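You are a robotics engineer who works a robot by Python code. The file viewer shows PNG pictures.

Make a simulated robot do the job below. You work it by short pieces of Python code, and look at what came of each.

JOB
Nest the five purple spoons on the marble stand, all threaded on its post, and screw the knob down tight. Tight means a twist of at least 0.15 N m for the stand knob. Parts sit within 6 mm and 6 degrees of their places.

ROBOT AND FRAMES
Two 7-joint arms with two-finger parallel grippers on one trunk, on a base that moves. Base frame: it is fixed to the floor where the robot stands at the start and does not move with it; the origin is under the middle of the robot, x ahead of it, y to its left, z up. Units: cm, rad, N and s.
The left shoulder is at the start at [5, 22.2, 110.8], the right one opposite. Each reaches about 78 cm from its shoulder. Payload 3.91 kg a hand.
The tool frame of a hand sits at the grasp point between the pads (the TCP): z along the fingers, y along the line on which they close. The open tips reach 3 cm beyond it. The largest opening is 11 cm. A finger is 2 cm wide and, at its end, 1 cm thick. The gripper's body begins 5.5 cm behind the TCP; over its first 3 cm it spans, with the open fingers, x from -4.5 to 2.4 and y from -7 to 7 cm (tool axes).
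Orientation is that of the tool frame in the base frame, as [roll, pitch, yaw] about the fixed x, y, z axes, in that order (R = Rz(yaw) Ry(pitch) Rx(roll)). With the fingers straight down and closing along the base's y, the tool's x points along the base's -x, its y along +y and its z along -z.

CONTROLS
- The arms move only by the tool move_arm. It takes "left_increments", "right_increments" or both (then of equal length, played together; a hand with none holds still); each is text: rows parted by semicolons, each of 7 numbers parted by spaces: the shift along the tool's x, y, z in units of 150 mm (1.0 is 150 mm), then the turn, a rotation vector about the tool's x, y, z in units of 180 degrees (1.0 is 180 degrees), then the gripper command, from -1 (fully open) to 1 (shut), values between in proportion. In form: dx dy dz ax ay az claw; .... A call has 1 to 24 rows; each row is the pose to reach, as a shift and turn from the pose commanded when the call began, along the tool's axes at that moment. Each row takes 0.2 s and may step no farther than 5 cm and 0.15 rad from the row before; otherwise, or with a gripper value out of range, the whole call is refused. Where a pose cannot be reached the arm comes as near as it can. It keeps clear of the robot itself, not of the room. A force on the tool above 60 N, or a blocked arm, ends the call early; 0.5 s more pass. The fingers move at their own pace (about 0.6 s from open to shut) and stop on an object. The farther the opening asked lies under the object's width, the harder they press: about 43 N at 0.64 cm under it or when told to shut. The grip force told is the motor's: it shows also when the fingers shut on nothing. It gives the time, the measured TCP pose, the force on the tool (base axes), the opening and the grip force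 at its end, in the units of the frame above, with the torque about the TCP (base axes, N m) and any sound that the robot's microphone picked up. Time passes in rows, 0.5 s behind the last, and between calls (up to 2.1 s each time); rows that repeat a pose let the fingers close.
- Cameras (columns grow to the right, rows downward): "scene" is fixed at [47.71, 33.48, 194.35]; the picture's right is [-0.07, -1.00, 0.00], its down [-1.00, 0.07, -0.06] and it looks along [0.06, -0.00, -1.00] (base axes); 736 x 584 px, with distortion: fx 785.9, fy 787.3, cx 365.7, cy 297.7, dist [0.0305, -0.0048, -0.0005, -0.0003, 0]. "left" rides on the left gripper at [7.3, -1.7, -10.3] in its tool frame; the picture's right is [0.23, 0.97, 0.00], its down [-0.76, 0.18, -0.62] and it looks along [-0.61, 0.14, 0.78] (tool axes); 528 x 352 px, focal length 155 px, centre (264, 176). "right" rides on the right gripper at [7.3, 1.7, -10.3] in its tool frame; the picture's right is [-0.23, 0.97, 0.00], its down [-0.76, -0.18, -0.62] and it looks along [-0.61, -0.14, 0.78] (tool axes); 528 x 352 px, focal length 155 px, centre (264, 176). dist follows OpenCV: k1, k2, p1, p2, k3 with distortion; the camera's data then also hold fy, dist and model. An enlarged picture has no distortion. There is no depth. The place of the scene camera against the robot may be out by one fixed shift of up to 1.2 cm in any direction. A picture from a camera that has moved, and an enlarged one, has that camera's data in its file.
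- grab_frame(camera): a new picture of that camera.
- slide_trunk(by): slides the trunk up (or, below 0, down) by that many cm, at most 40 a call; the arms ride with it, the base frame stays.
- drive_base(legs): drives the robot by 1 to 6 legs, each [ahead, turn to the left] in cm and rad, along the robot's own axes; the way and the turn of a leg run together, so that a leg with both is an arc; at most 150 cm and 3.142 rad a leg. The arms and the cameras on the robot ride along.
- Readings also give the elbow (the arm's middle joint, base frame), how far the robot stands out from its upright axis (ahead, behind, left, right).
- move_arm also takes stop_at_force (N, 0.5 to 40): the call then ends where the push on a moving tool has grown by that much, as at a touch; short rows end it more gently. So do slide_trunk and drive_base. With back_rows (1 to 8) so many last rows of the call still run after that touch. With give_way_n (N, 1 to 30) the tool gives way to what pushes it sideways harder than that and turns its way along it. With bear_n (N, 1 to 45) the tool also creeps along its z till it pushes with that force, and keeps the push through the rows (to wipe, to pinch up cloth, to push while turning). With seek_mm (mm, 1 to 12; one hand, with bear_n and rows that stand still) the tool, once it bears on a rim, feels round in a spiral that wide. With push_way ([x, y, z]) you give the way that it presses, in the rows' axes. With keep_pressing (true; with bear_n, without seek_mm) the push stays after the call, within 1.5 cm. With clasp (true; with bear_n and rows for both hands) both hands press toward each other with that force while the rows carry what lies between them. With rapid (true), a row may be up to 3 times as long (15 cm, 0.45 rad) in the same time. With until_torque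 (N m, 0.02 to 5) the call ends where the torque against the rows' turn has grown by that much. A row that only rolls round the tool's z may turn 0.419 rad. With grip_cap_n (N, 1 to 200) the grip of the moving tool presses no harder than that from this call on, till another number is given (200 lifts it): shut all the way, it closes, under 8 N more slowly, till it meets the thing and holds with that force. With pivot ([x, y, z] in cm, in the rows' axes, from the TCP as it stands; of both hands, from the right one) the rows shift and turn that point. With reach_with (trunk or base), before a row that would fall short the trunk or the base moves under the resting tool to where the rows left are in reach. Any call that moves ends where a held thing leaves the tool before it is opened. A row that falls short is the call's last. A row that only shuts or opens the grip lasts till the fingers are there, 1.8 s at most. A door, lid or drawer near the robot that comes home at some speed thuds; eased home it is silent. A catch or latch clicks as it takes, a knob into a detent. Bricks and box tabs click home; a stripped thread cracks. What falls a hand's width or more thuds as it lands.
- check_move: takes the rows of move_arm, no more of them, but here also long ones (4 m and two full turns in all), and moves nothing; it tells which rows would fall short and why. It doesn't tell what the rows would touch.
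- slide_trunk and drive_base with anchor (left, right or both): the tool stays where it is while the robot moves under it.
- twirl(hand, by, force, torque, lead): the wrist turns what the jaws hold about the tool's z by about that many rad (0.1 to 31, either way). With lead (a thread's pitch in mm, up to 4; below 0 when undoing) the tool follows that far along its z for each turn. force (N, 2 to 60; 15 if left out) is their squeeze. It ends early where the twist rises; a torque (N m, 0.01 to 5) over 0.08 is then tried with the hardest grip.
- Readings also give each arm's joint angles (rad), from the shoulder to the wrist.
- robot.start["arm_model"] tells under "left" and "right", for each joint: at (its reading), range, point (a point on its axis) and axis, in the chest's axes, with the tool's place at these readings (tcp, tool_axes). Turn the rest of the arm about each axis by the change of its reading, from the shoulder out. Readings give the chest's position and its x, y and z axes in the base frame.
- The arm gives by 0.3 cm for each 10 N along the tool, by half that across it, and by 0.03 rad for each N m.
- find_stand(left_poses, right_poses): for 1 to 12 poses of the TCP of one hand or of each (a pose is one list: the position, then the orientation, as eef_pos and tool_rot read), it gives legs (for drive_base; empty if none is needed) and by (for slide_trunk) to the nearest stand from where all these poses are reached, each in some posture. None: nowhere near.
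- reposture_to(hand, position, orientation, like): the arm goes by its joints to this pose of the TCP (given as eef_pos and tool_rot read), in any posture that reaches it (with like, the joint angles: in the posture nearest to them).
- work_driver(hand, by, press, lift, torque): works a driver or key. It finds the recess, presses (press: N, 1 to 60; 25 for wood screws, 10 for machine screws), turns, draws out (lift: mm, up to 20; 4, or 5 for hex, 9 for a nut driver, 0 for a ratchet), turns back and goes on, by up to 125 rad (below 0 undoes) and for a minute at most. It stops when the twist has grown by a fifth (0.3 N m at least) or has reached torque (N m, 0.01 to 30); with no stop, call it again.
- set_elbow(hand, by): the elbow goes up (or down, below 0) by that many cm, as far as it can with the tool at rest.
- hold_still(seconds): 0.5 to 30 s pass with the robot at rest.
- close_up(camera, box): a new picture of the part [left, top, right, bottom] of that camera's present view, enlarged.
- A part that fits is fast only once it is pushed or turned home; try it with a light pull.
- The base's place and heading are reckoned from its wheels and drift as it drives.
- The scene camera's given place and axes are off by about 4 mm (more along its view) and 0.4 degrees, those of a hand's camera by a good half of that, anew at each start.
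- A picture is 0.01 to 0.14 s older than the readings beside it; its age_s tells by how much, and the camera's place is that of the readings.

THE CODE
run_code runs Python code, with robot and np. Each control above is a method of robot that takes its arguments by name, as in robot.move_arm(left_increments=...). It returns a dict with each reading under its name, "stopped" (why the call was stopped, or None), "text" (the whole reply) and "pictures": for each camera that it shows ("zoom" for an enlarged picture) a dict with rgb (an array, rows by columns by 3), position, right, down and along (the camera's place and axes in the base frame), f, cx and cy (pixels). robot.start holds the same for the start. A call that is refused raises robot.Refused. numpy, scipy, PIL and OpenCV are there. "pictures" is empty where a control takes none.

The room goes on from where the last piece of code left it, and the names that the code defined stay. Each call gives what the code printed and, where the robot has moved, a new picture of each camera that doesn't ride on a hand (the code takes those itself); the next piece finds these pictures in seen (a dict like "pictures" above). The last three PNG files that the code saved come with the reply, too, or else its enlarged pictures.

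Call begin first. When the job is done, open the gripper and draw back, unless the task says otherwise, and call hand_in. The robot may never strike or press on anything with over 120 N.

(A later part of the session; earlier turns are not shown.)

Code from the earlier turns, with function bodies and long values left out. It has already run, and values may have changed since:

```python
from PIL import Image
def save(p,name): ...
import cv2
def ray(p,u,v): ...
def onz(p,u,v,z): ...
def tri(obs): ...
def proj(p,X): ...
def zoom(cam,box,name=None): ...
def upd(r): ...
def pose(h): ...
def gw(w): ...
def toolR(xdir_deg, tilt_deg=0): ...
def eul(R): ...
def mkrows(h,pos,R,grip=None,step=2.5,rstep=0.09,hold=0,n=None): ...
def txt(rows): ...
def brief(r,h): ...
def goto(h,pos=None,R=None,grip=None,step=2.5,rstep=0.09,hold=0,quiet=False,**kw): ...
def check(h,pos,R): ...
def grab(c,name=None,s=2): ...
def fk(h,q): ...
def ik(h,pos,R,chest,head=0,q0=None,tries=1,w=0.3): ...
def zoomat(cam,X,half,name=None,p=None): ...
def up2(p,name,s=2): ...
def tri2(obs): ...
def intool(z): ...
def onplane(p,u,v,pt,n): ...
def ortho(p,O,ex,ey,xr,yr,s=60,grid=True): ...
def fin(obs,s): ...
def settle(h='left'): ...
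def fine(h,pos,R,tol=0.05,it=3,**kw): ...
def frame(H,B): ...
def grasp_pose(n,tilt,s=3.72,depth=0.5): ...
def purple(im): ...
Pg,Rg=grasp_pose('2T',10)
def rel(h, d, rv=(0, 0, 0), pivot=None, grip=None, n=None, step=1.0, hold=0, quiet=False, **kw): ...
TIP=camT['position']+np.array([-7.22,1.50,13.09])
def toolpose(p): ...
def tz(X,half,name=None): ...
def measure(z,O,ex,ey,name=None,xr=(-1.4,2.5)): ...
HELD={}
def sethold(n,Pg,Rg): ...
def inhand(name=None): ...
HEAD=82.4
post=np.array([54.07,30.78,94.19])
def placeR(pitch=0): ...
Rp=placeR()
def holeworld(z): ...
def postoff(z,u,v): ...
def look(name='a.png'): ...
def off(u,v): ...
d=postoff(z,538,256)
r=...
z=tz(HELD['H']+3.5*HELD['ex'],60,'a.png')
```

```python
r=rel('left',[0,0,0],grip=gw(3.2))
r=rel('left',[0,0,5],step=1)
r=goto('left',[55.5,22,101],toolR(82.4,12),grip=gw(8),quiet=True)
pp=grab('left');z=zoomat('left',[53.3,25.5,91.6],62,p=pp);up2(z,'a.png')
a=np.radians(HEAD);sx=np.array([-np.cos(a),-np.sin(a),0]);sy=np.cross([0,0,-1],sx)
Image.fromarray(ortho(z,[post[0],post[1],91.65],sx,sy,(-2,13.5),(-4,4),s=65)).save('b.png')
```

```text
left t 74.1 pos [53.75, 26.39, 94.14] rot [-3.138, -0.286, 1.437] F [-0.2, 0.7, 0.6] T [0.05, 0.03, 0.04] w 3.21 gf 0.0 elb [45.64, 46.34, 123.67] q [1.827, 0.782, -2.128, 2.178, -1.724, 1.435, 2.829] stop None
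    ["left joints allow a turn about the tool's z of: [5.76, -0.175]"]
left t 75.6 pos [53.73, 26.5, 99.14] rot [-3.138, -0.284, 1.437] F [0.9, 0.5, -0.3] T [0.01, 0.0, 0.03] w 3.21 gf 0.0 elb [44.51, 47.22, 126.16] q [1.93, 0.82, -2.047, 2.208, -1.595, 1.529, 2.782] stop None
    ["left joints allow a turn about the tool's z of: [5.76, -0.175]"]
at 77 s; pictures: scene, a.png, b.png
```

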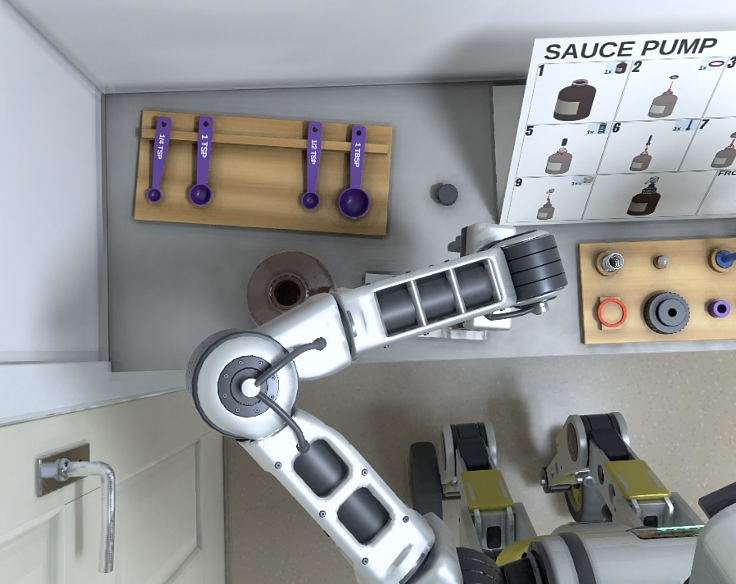

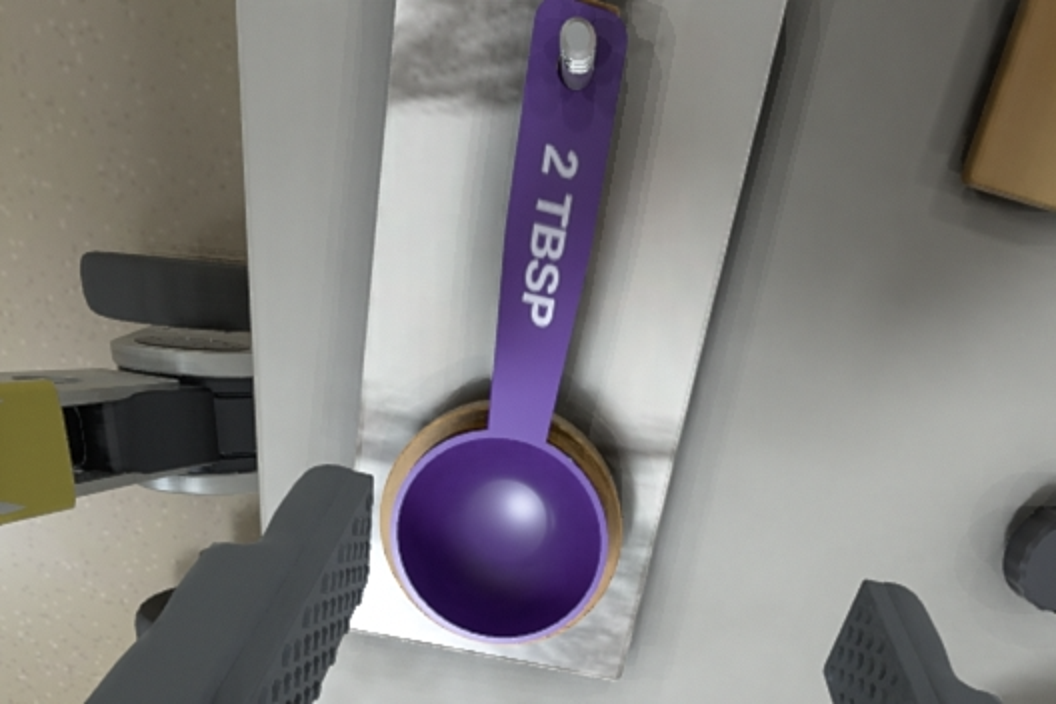

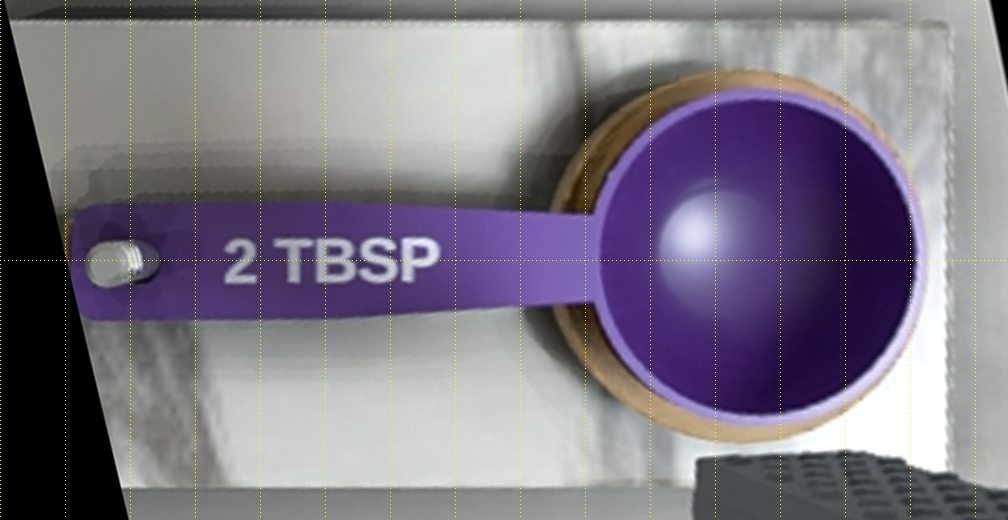

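```python
def hover(n,tilt,s=3.65,depth=0.5):
    global Pg,Rg
    Pg,Rg=grasp_pose(n,tilt,s,depth);sethold(n,Pg,Rg);print('grasp',Pg)
    goto('left',[55,25,106],toolR(75,14),grip=gw(3.4),quiet=True)
    goto('left',[66,29,107],Rg,rstep=0.12,quiet=True)
    if Pg[1]>36: goto('left',[Pg[0]-2,Pg[1],106],Rg,quiet=True)
    goto('left',Pg+[0,0,6],Rg,step=2,quiet=True)
    goto('left',Pg+[0,0,2.2],Rg,step=1,hold=1)
    return rehover()
def rehover():
    P,R=pose('left');He=HELD['H']+R.T@np.array([0,0,-2.2])
    z=tz(He+1.5*HELD['ex'],36,'a.png');d=intool(z);d['rgb']=z['rgb']
    X=measure(d,He,HELD['ex'],HELD['ey'],'b.png',xr=(-1.4,3.5))
    c=R@(X-He);print('corr',c);return c
c=hover('1T',14)
```

```text
grasp [73.072 33.075 92.62 ]
left t 84.0 pos [73.0, 33.12, 94.98] rot [3.141, -0.243, -0.143] F [0.8, -0.1, 0.9] T [-0.03, 0.01, -0.05] w 3.4 gf 0.1 elb [44.84, 48.05, 121.23] q [1.714, 0.857, -1.97, 1.494, -1.576, 1.073, 0.515] stop None
    ["left joints allow a turn about the tool's z of: [3.491, -2.443]"]
hole off 0.136 -0.032 dia 0.656 width 1.823 yaw -0.40
corr [-0.139 -0.013  0.003]
at 84 s; pictures: scene, a.png, b.png
```

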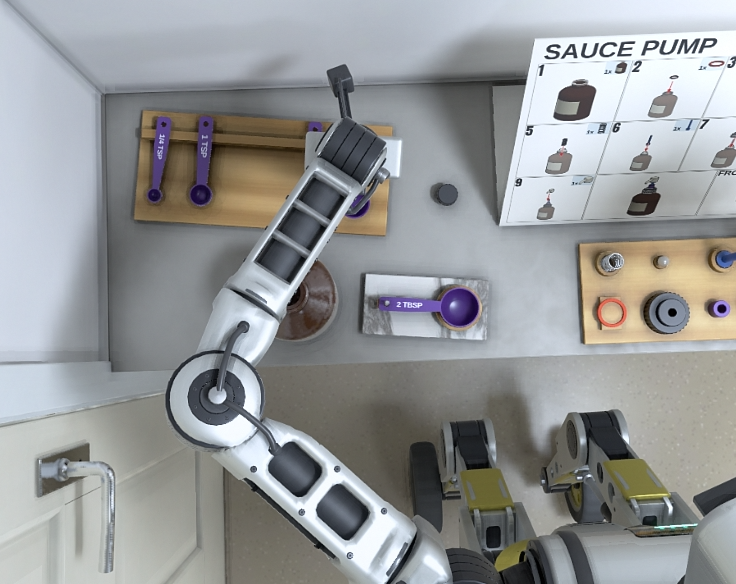

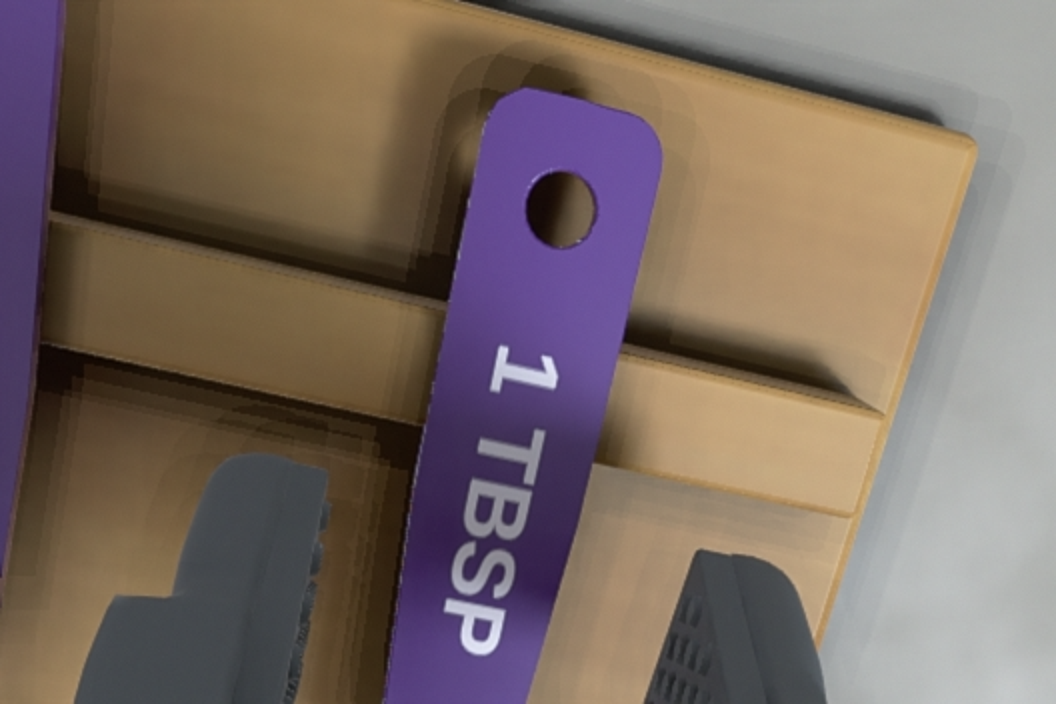

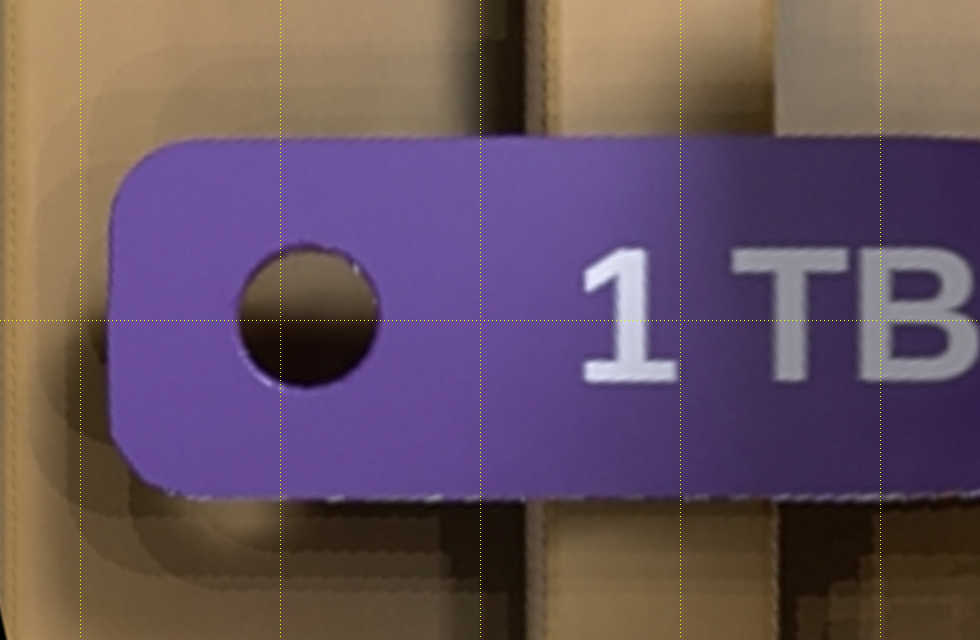

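```python
def take(c,dz=2.2):
    rel('left',[c[0],c[1],0],quiet=True)
    r=rel('left',[0,0,-dz],step=0.4,stop_at_force=4)
    if r['stopped']: return
    rel('left',[0,0,0],grip=1.0,grip_cap_n=25)
    z=tz(HELD['H']+1.5*HELD['ex'],36,'a.png')
    rel('left',[0,0,4],step=0.7,hold=1)
    inhand('b.png');tz(HELD['H']+3.5*HELD['ex'],60,'c.png')
take(c,2.15)
```

```text
left t 86.1 pos [72.87, 32.9, 92.59] rot [3.141, -0.243, -0.143] F [0.0, 0.6, 0.3] T [0.01, 0.02, 0.03] w 3.4 gf 0.0 elb [44.86, 47.76, 120.33] q [1.667, 0.85, -1.979, 1.487, -1.604, 1.028, 0.531] stop None
    ["left joints allow a turn about the tool's z of: [3.491, -2.443]"]
left t 87.1 pos [72.97, 32.95, 92.64] rot [-3.141, -0.245, -0.134] F [0.3, -0.1, -1.1] T [0.0, -0.03, -0.01] w 1.69 gf 23.9 elb [45.02, 47.75, 120.12] q [1.669, 0.848, -1.979, 1.491, -1.607, 1.03, 0.543] stop None
    ["left joints allow a turn about the tool's z of: [3.491, -2.443]"]
left t 88.6 pos [72.98, 32.87, 96.64] rot [3.141, -0.246, -0.135] F [0.3, 1.0, -0.5] T [-0.02, -0.02, 0.04] w 1.69 gf 23.9 elb [44.46, 48.3, 121.73] q [1.738, 0.869, -1.944, 1.515, -1.573, 1.119, 0.529] stop None
    ["left joints allow a turn about the tool's z of: [3.491, -2.443]"]
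hole off -0.065 -0.060 dia 0.704 width 1.815 yaw 0.57
{'H': array([ 3.816, -0.14 ,  3.361]), 'ex': array([-0.965, -0.   , -0.263]), 'ey': array([ 0., -1., -0.])}
at 89 s; pictures: scene, a.png, b.png, c.png
```

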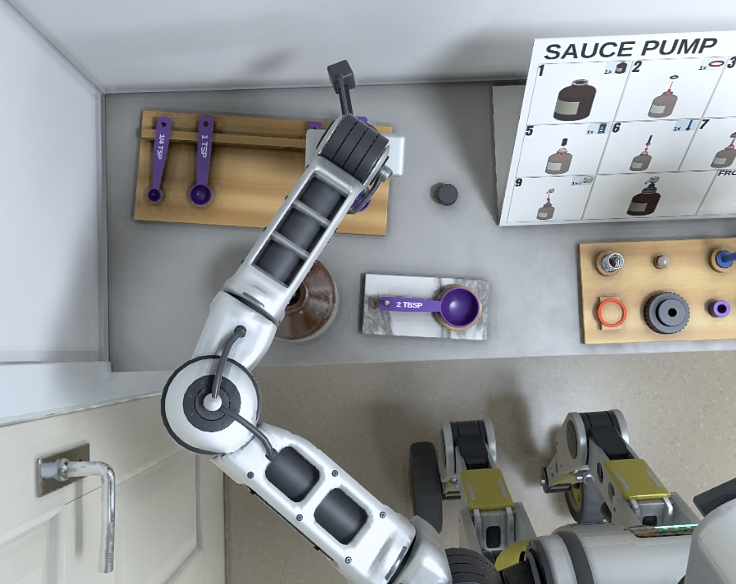

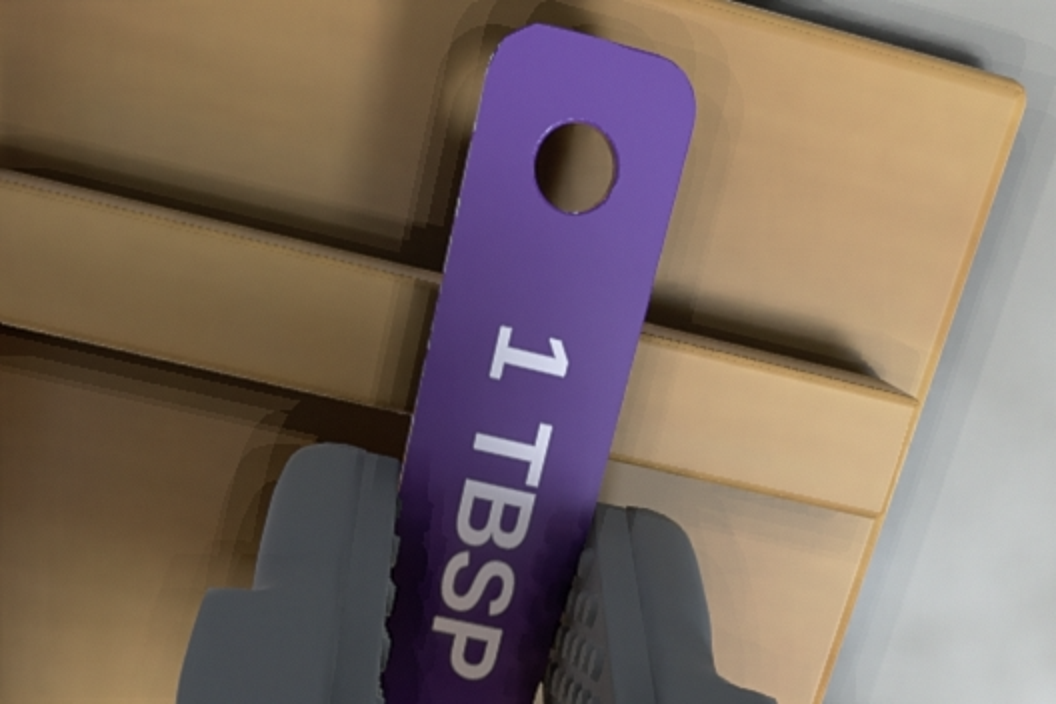

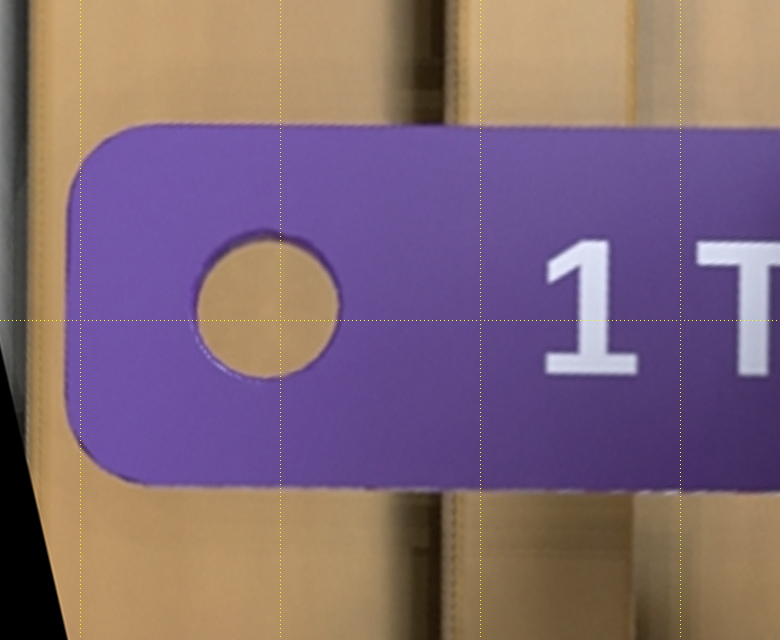

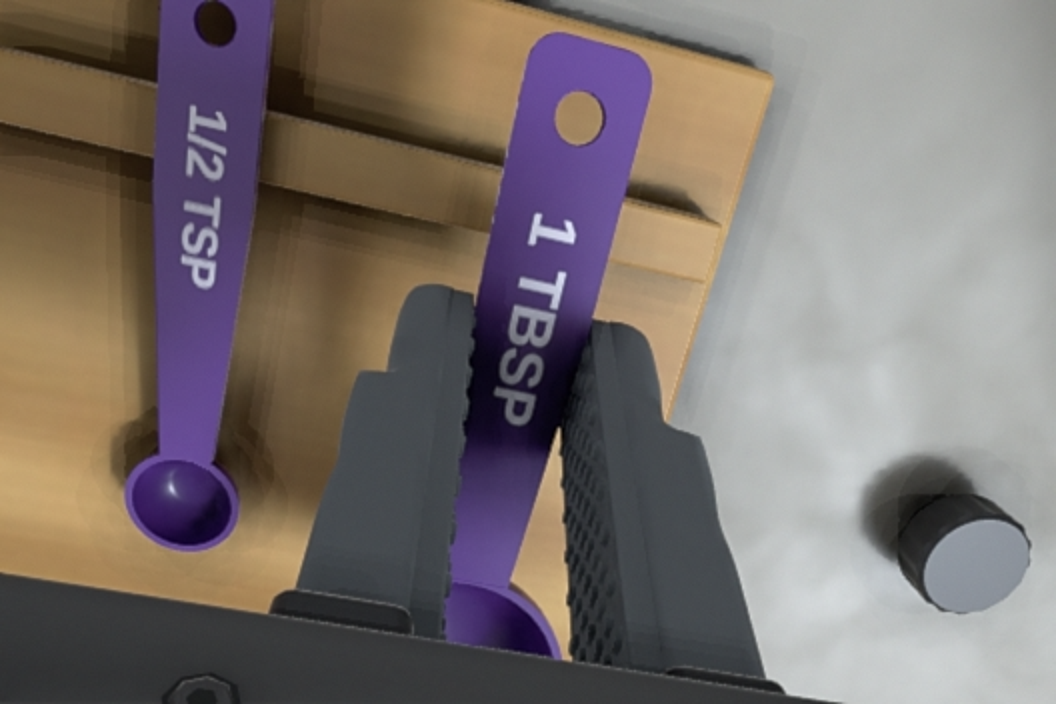

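```python
def setyaw(deg):
    a=np.radians(deg);ex,ey=HELD['ex'],HELD['ey']
    HELD['ex']=ex*np.cos(a)+ey*np.sin(a);HELD['ey']=ey*np.cos(a)-ex*np.sin(a)
def carry():
    global Rp
    Rp=placeR();P,R=pose('left')
    goto('left',[P[0]-2,min(P[1],52),106],R,step=2,quiet=True)
    goto('left',[66,28,106],R,step=2.5,quiet=True)
    goto('left',[55,26,104],Rp,rstep=0.1,quiet=True)
    goto('left',post+[0,0,2.5]-Rp@HELD['H'],Rp,step=1.5,quiet=True)
    goto('left',post+[0,0,0.7]-Rp@HELD['H'],Rp,step=0.5,hold=1)
    inhand();return look()
setyaw(0.57)
z=carry()
```

```text
left t 97.3 pos [53.67, 26.21, 97.0] rot [3.139, -0.267, 1.45] F [-0.5, 0.1, -0.2] T [-0.03, -0.01, 0.0] w 1.69 gf 23.6 elb [44.92, 47.01, 124.97] q [1.913, 0.817, -2.082, 2.208, -1.628, 1.478, 2.806] stop None
    ["left joints allow a turn about the tool's z of: [5.76, -0.175]"]
hole off 0.040 0.003 dia 0.638 width 1.908 yaw -0.54
{'H': array([ 3.777, -0.144,  3.351]), 'ex': array([-0.965, -0.01 , -0.263]), 'ey': array([ 0.01 , -1.   ,  0.003])}
hole [54.051 30.82  94.85 ] above post 0.66
at 97 s; pictures: scene, a.png
```

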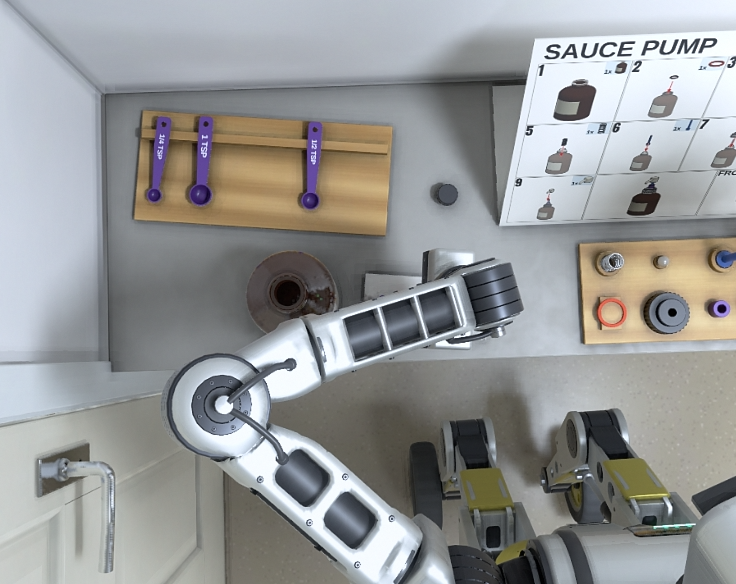

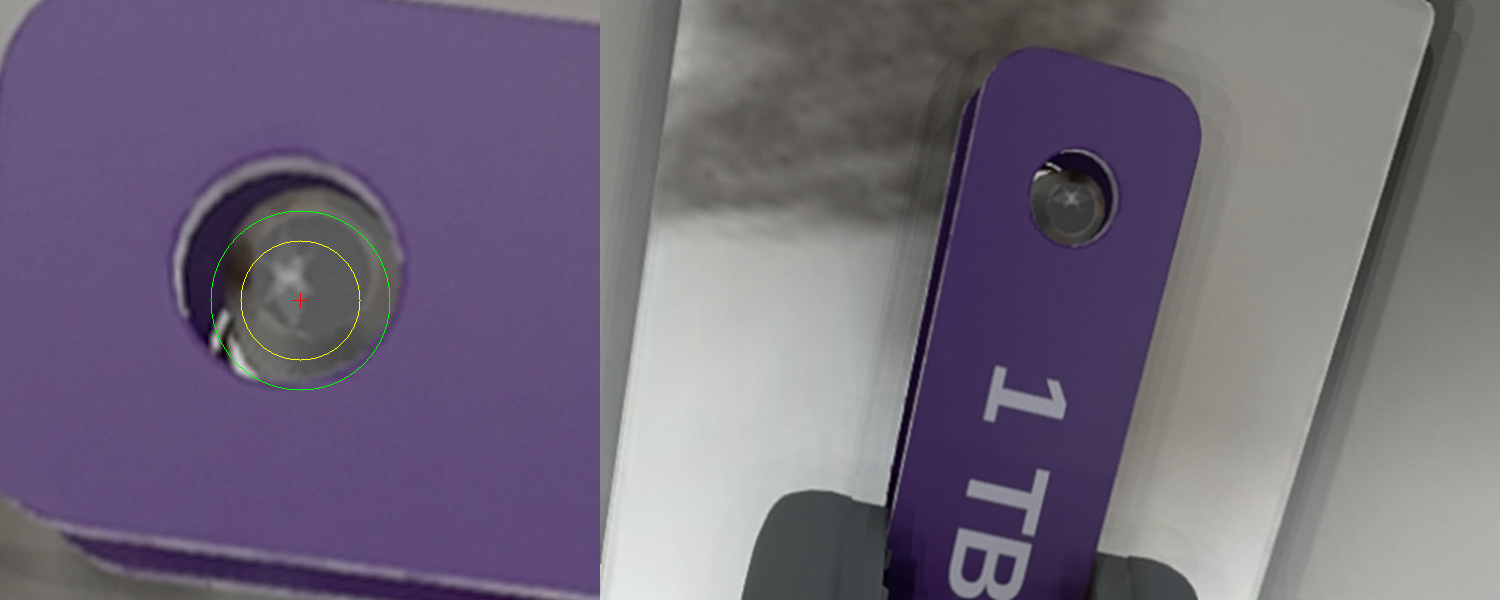

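```python
HELD['H']=np.array([3.816,-0.14,3.361])
r=rel('left',off(324,281)+[0,0,-0.25],hold=1,quiet=True)
z=look('a.png')
```

```text
hole [54.21  30.632 94.659] above post 0.47
at 98 s; pictures: scene, a.png
```

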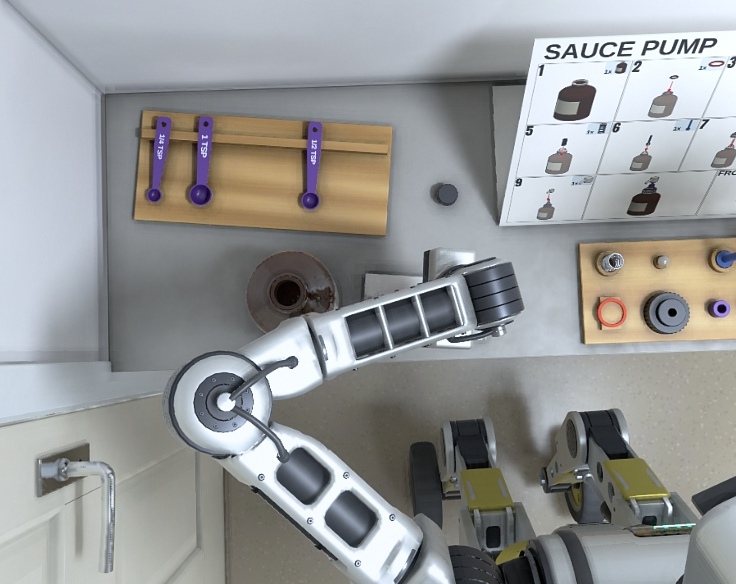

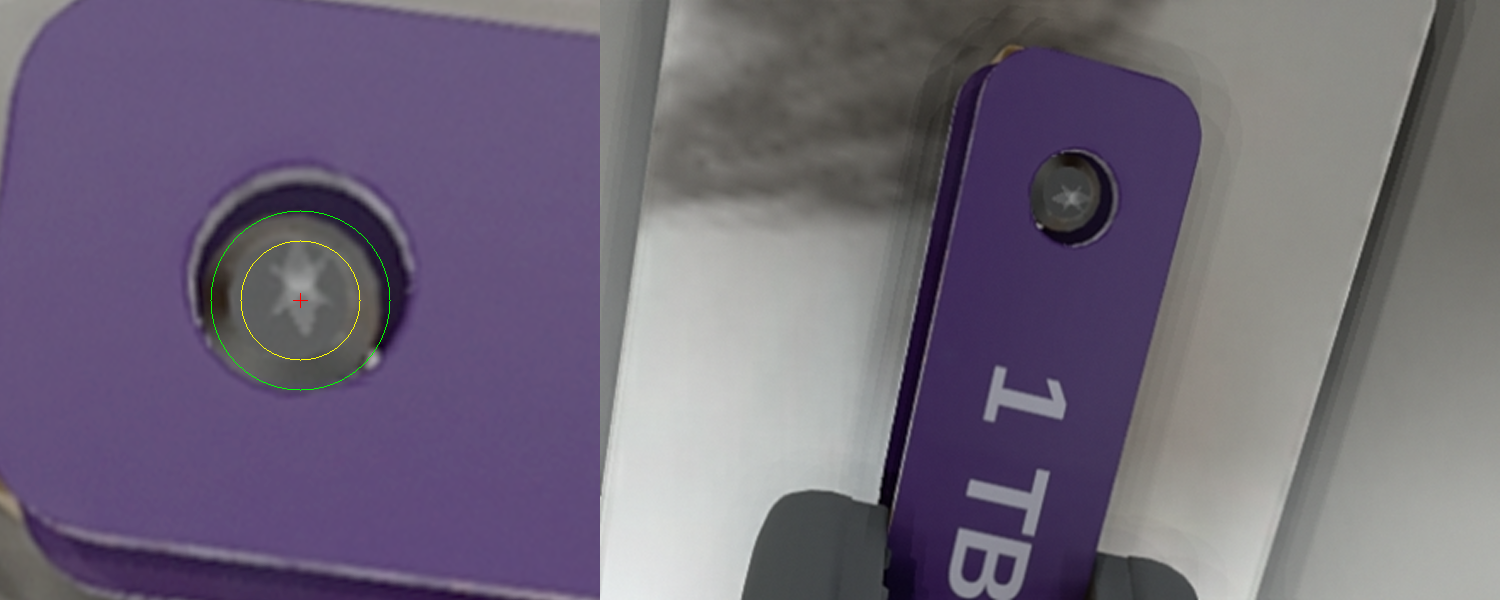

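```python
def sink(fast,slow=1.2):
    r=rel('left',[0,0,-fast],step=0.2,stop_at_force=2.5)
    if not r['stopped']: r=rel('left',[0,0,-slow],step=0.07,stop_at_force=2.0)
    z=tz(HELD['H']+3.5*HELD['ex'],60,'a.png');P,R=pose('left');print('hole',holeworld(z),P+R@HELD['H'])
r=rel('left',off(292,301),quiet=True)
sink(1.7)
```

```text
left t 100.2 pos [53.74, 26.23, 95.01] rot [3.137, -0.267, 1.45] F [-0.2, -0.4, 0.9] T [-0.01, 0.02, 0.0] w 1.69 gf 23.8 elb [45.13, 47.23, 124.22] q [1.864, 0.803, -2.103, 2.194, -1.681, 1.449, 2.822] stop None
    ["left joints allow a turn about the tool's z of: [5.76, -0.175]"]
left t 101.6 pos [53.77, 26.22, 94.94] rot [3.137, -0.267, 1.45] F [0.0, 0.5, 0.5] T [-0.05, -0.03, -0.01] w 1.69 gf 24.1 elb [45.17, 47.09, 123.96] q [1.859, 0.803, -2.103, 2.19, -1.686, 1.445, 2.822] stop stopped in row 4 (left hand): the force on the tool changed by as much as was asked; the commanded pose now lies on the row's line, as far along as the tool got
    ["left joints allow a turn about the tool's z of: [5.76, -0.175]", "stopped in row 4 (left hand): the force on the tool changed by as much as was asked; the commanded pose now lies on the row's line, as far along as the tool got"]
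hole [54.134 30.771 92.716] [54.197 30.769 92.704]
at 102 s; pictures: scene, a.png
```

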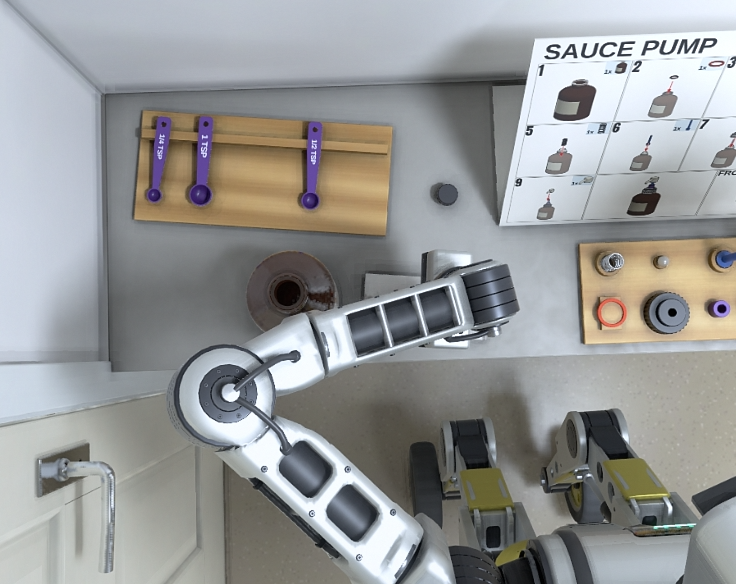

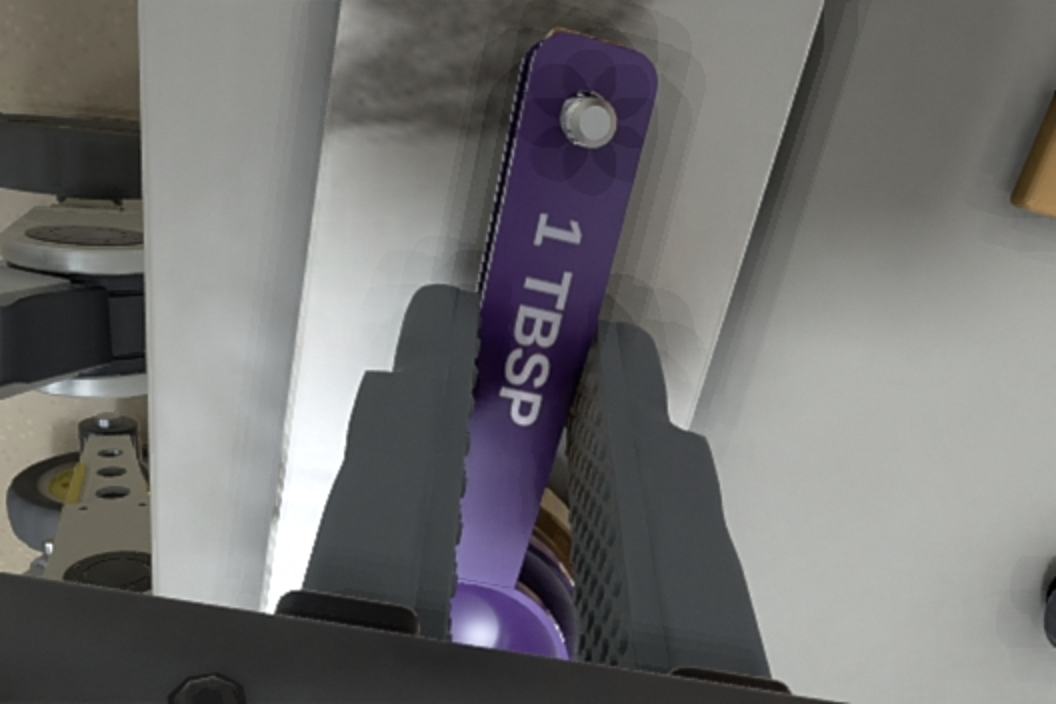

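```python
r=rel('left',[0,0,-0.7],step=0.07,stop_at_force=3.0)
r=upd(robot.hold_still(seconds=1));brief(r,'left')
z=tz(HELD['H']+3.5*HELD['ex'],60,'a.png');P,R=pose('left');print('hole',holeworld(z),P+R@HELD['H'])
```

```text
left t 103.2 pos [53.76, 26.22, 94.9] rot [3.137, -0.269, 1.45] F [-0.2, 0.4, 0.9] T [0.01, 0.02, -0.02] w 1.69 gf 23.9 elb [45.17, 47.09, 123.96] q [1.857, 0.803, -2.103, 2.19, -1.686, 1.447, 2.822] stop stopped in row 6 (left hand): the force on the tool changed by as much as was asked; the commanded pose now lies on the row's line, as far along as the tool got
    ["left joints allow a turn about the tool's z of: [5.76, -0.175]", "stopped in row 6 (left hand): the force on the tool changed by as much as was asked; the commanded pose now lies on the row's line, as far along as the tool got"]
left t 104.2 pos [53.76, 26.22, 94.91] rot [3.137, -0.267, 1.45] F [0.4, 0.2, 0.1] T [0.0, 0.02, -0.04] w 1.69 gf 23.5 elb [45.17, 47.09, 123.96] q [1.857, 0.803, -2.103, 2.19, -1.686, 1.447, 2.822] stop None
hole [54.124 30.766 92.686] [54.187 30.769 92.674]
at 104 s; pictures: scene, a.png
```

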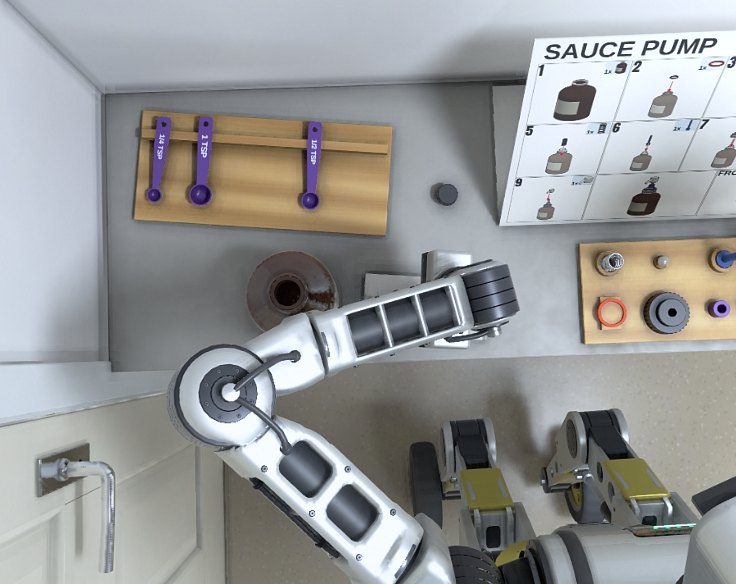

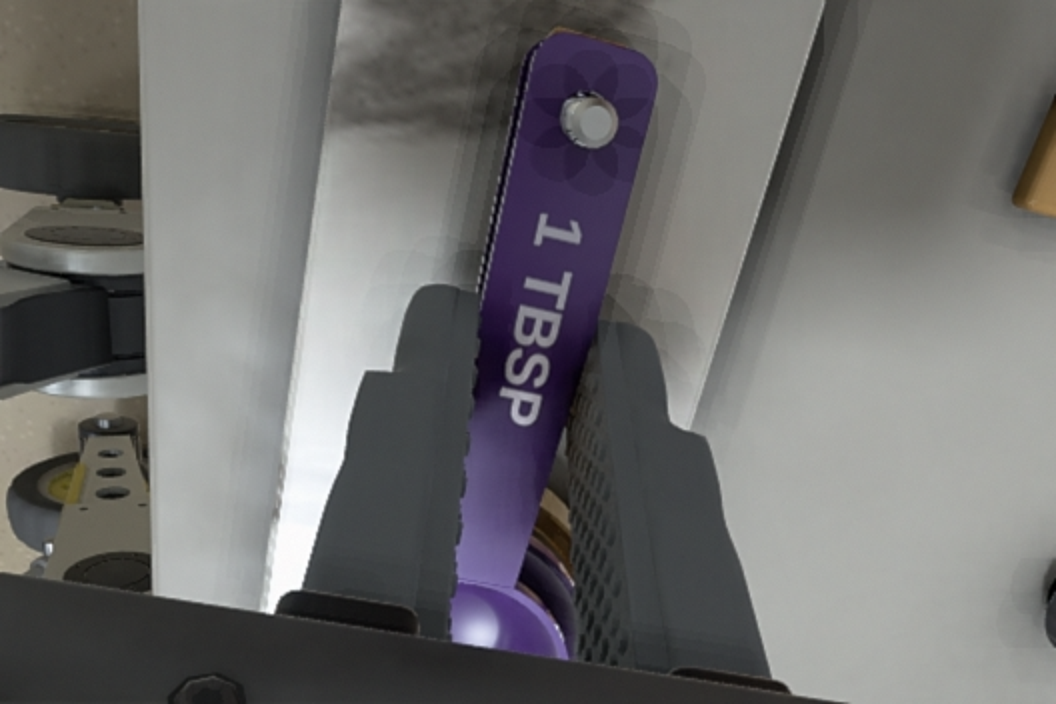

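```python
def release_look():
    rel('left',[0,0,0],grip=gw(2.6),quiet=True)
    rel('left',[0,0,5],step=1)
    goto('left',[55.5,23,101],toolR(82.4,12),grip=gw(8),quiet=True)
    pp=grab('left');z=zoomat('left',[53.3,26,91.6],62,p=pp);up2(z,'a.png')
    goto('left',[60,26,99],toolR(60,5),quiet=True)
    pp=grab('left');z2=zoomat('left',[53.3,27,91.6],60,p=pp);up2(z2,'b.png')
    z3=zoomat('left',[54,30.5,92.8],29,p=pp);up2(z3,'c.png')
    return z,z2,z3
W=release_look()
```

```text
left t 106.3 pos [53.63, 26.05, 99.94] rot [3.137, -0.267, 1.45] F [-0.2, 0.2, 0.8] T [0.03, 0.04, -0.01] w 2.61 gf 0.0 elb [43.99, 47.65, 125.92] q [1.958, 0.834, -2.021, 2.213, -1.553, 1.543, 2.78] stop None
    ["left joints allow a turn about the tool's z of: [5.76, -0.175]"]
at 109 s; pictures: scene, a.png, b.png, c.png
```

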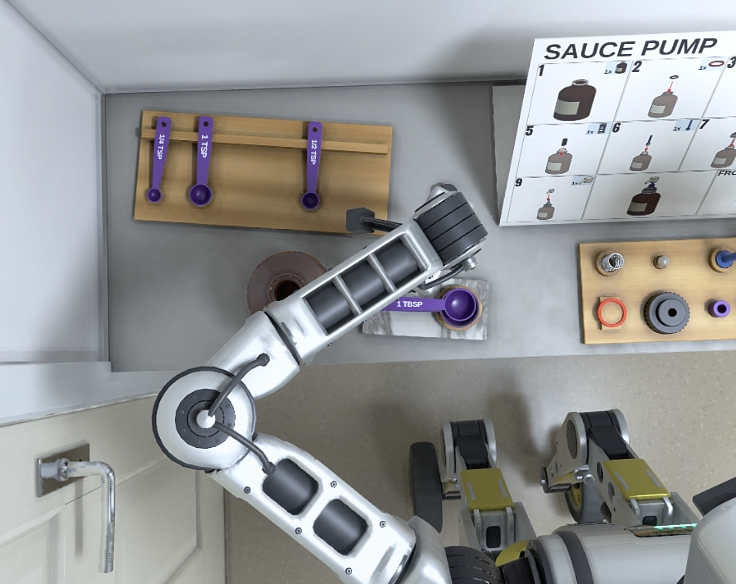

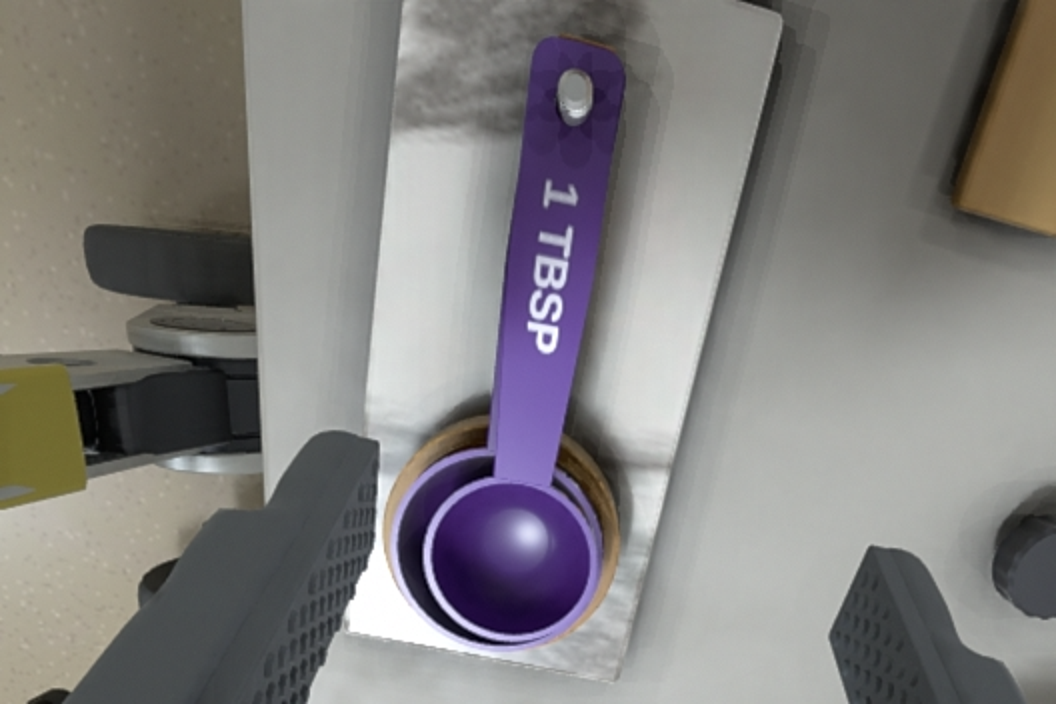

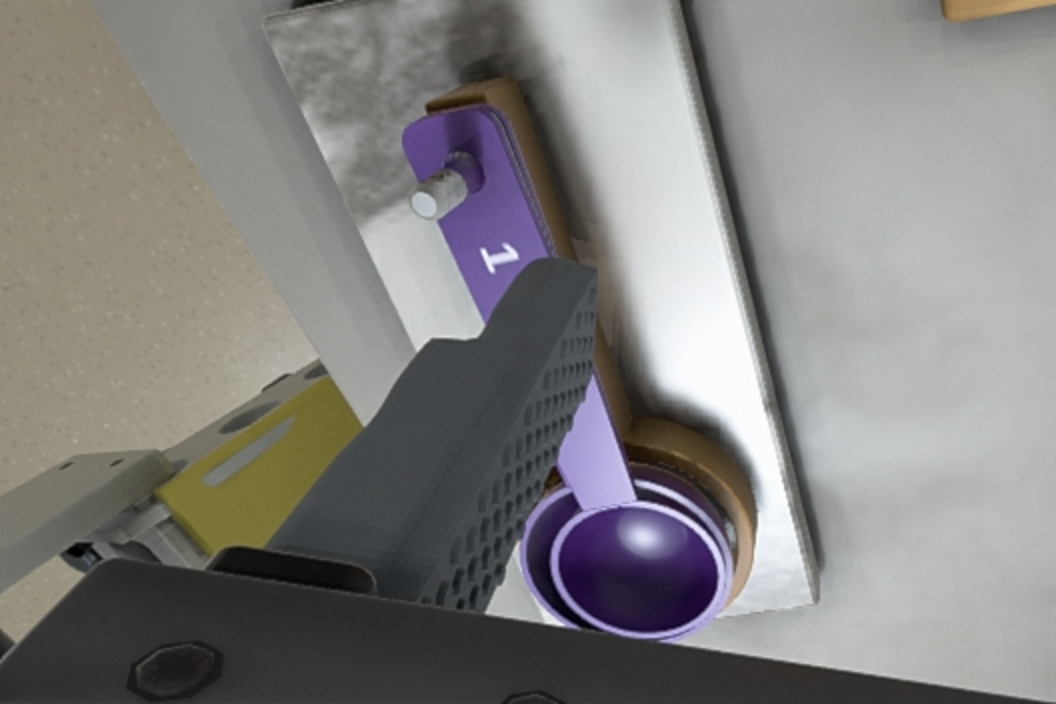

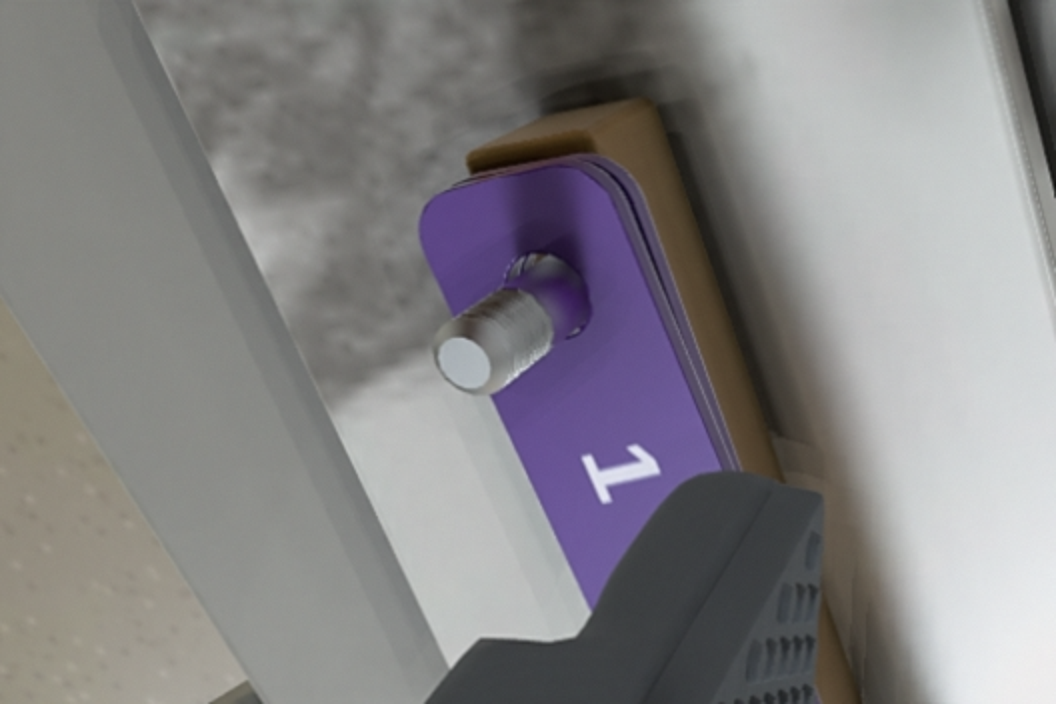

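```python
Image.fromarray(ortho(W[0],[post[0],post[1],92.0],sx,sy,(-2,13.5),(-4,4),s=65)).save('a.png')
print('hole top',tri2([(W[0],574,107),(W[2],548,297)]),'post',tri2([(W[0],575,81),(W[2],464,363)]))
print('1T bowl',tri2([(W[0],510,560),(W[1],639,567)]))
print('2T bowl',tri2([(W[0],497,549),(W[1],627,559)]))
print('neck',tri2([(W[0],496,477),(W[1],582,511)]),tri2([(W[0],551,486),(W[1],635,499)]))
```

```text
hole top (array([54.043, 30.706, 91.884]), [0.01, 0.01]) post (array([54.103, 30.758, 94.16 ]), [0.06, 0.06])
1T bowl (array([53.116, 21.147, 91.696]), [0.02, 0.02])
2T bowl (array([52.776, 21.285, 91.38 ]), [0.04, 0.04])
neck (array([52.74 , 23.272, 92.072]), [0.01, 0.01]) (array([54.017, 23.153, 91.996]), [0.01, 0.01])
at 109 s; pictures: a.png
```

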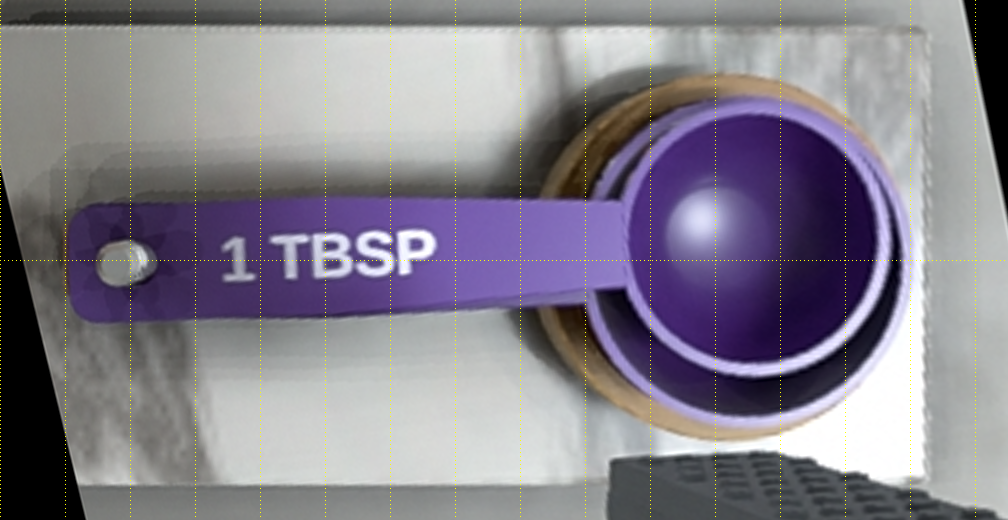

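```python
def square_pose(s=2.3,ztip=91.3,tilt=8):
    R=toolR(HEAD,tilt);tip=np.array([post[0],post[1],ztip])+s*sx
    return tip-R@TIP,R
def postview(name='a.png'):
    P,R=pose('left');z=tz(R.T@(post-P)+[-1,0,1],36);P,R=toolpose(z);tip=P+R@TIP
    O=tip-((tip-post)@sx)*sx;O[2]=post[2];s=300
    im=ortho(z,O,np.array([0,-1.,0]),np.array([-1.,0,0]),(-1,1),(-1,1),s=s,grid=False)
    im=np.clip((im/255.)**0.7*255,0,255).astype('u1').copy()
    cv2.circle(im,(s,s),int(0.2*s),(255,255,0),1);cv2.circle(im,(s,s),int(0.3*s),(0,255,0),1);cv2.drawMarker(im,(s,s),(255,0,0),0,14)
    Image.fromarray(np.hstack([im[:600,:600],cv2.resize(z['rgb'],(900,600),interpolation=cv2.INTER_CUBIC)])).save(name);print('tip',tip);return z
Pq,Rq=square_pose()
goto('left',Pq+[0,0,5],Rq,grip=gw(3.2),quiet=True)
goto('left',Pq+[0,0,1.5],Rq,step=1,quiet=True)
goto('left',Pq,Rq,step=0.4,stop_at_force=3)
z=postview()
```

```text
left t 112.7 pos [53.98, 27.96, 94.13] rot [-3.137, -0.144, 1.436] F [0.0, 0.0, 0.2] T [-0.01, 0.01, 0.01] w 3.19 gf 0.0 elb [42.17, 49.95, 122.25] q [1.819, 0.956, -2.075, 2.183, -1.691, 1.374, 2.663] stop None
    ["left joints allow a turn about the tool's z of: [5.585, -0.349]"]
tip [53.867 28.486 91.363]
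at 113 s; pictures: scene, a.png
```

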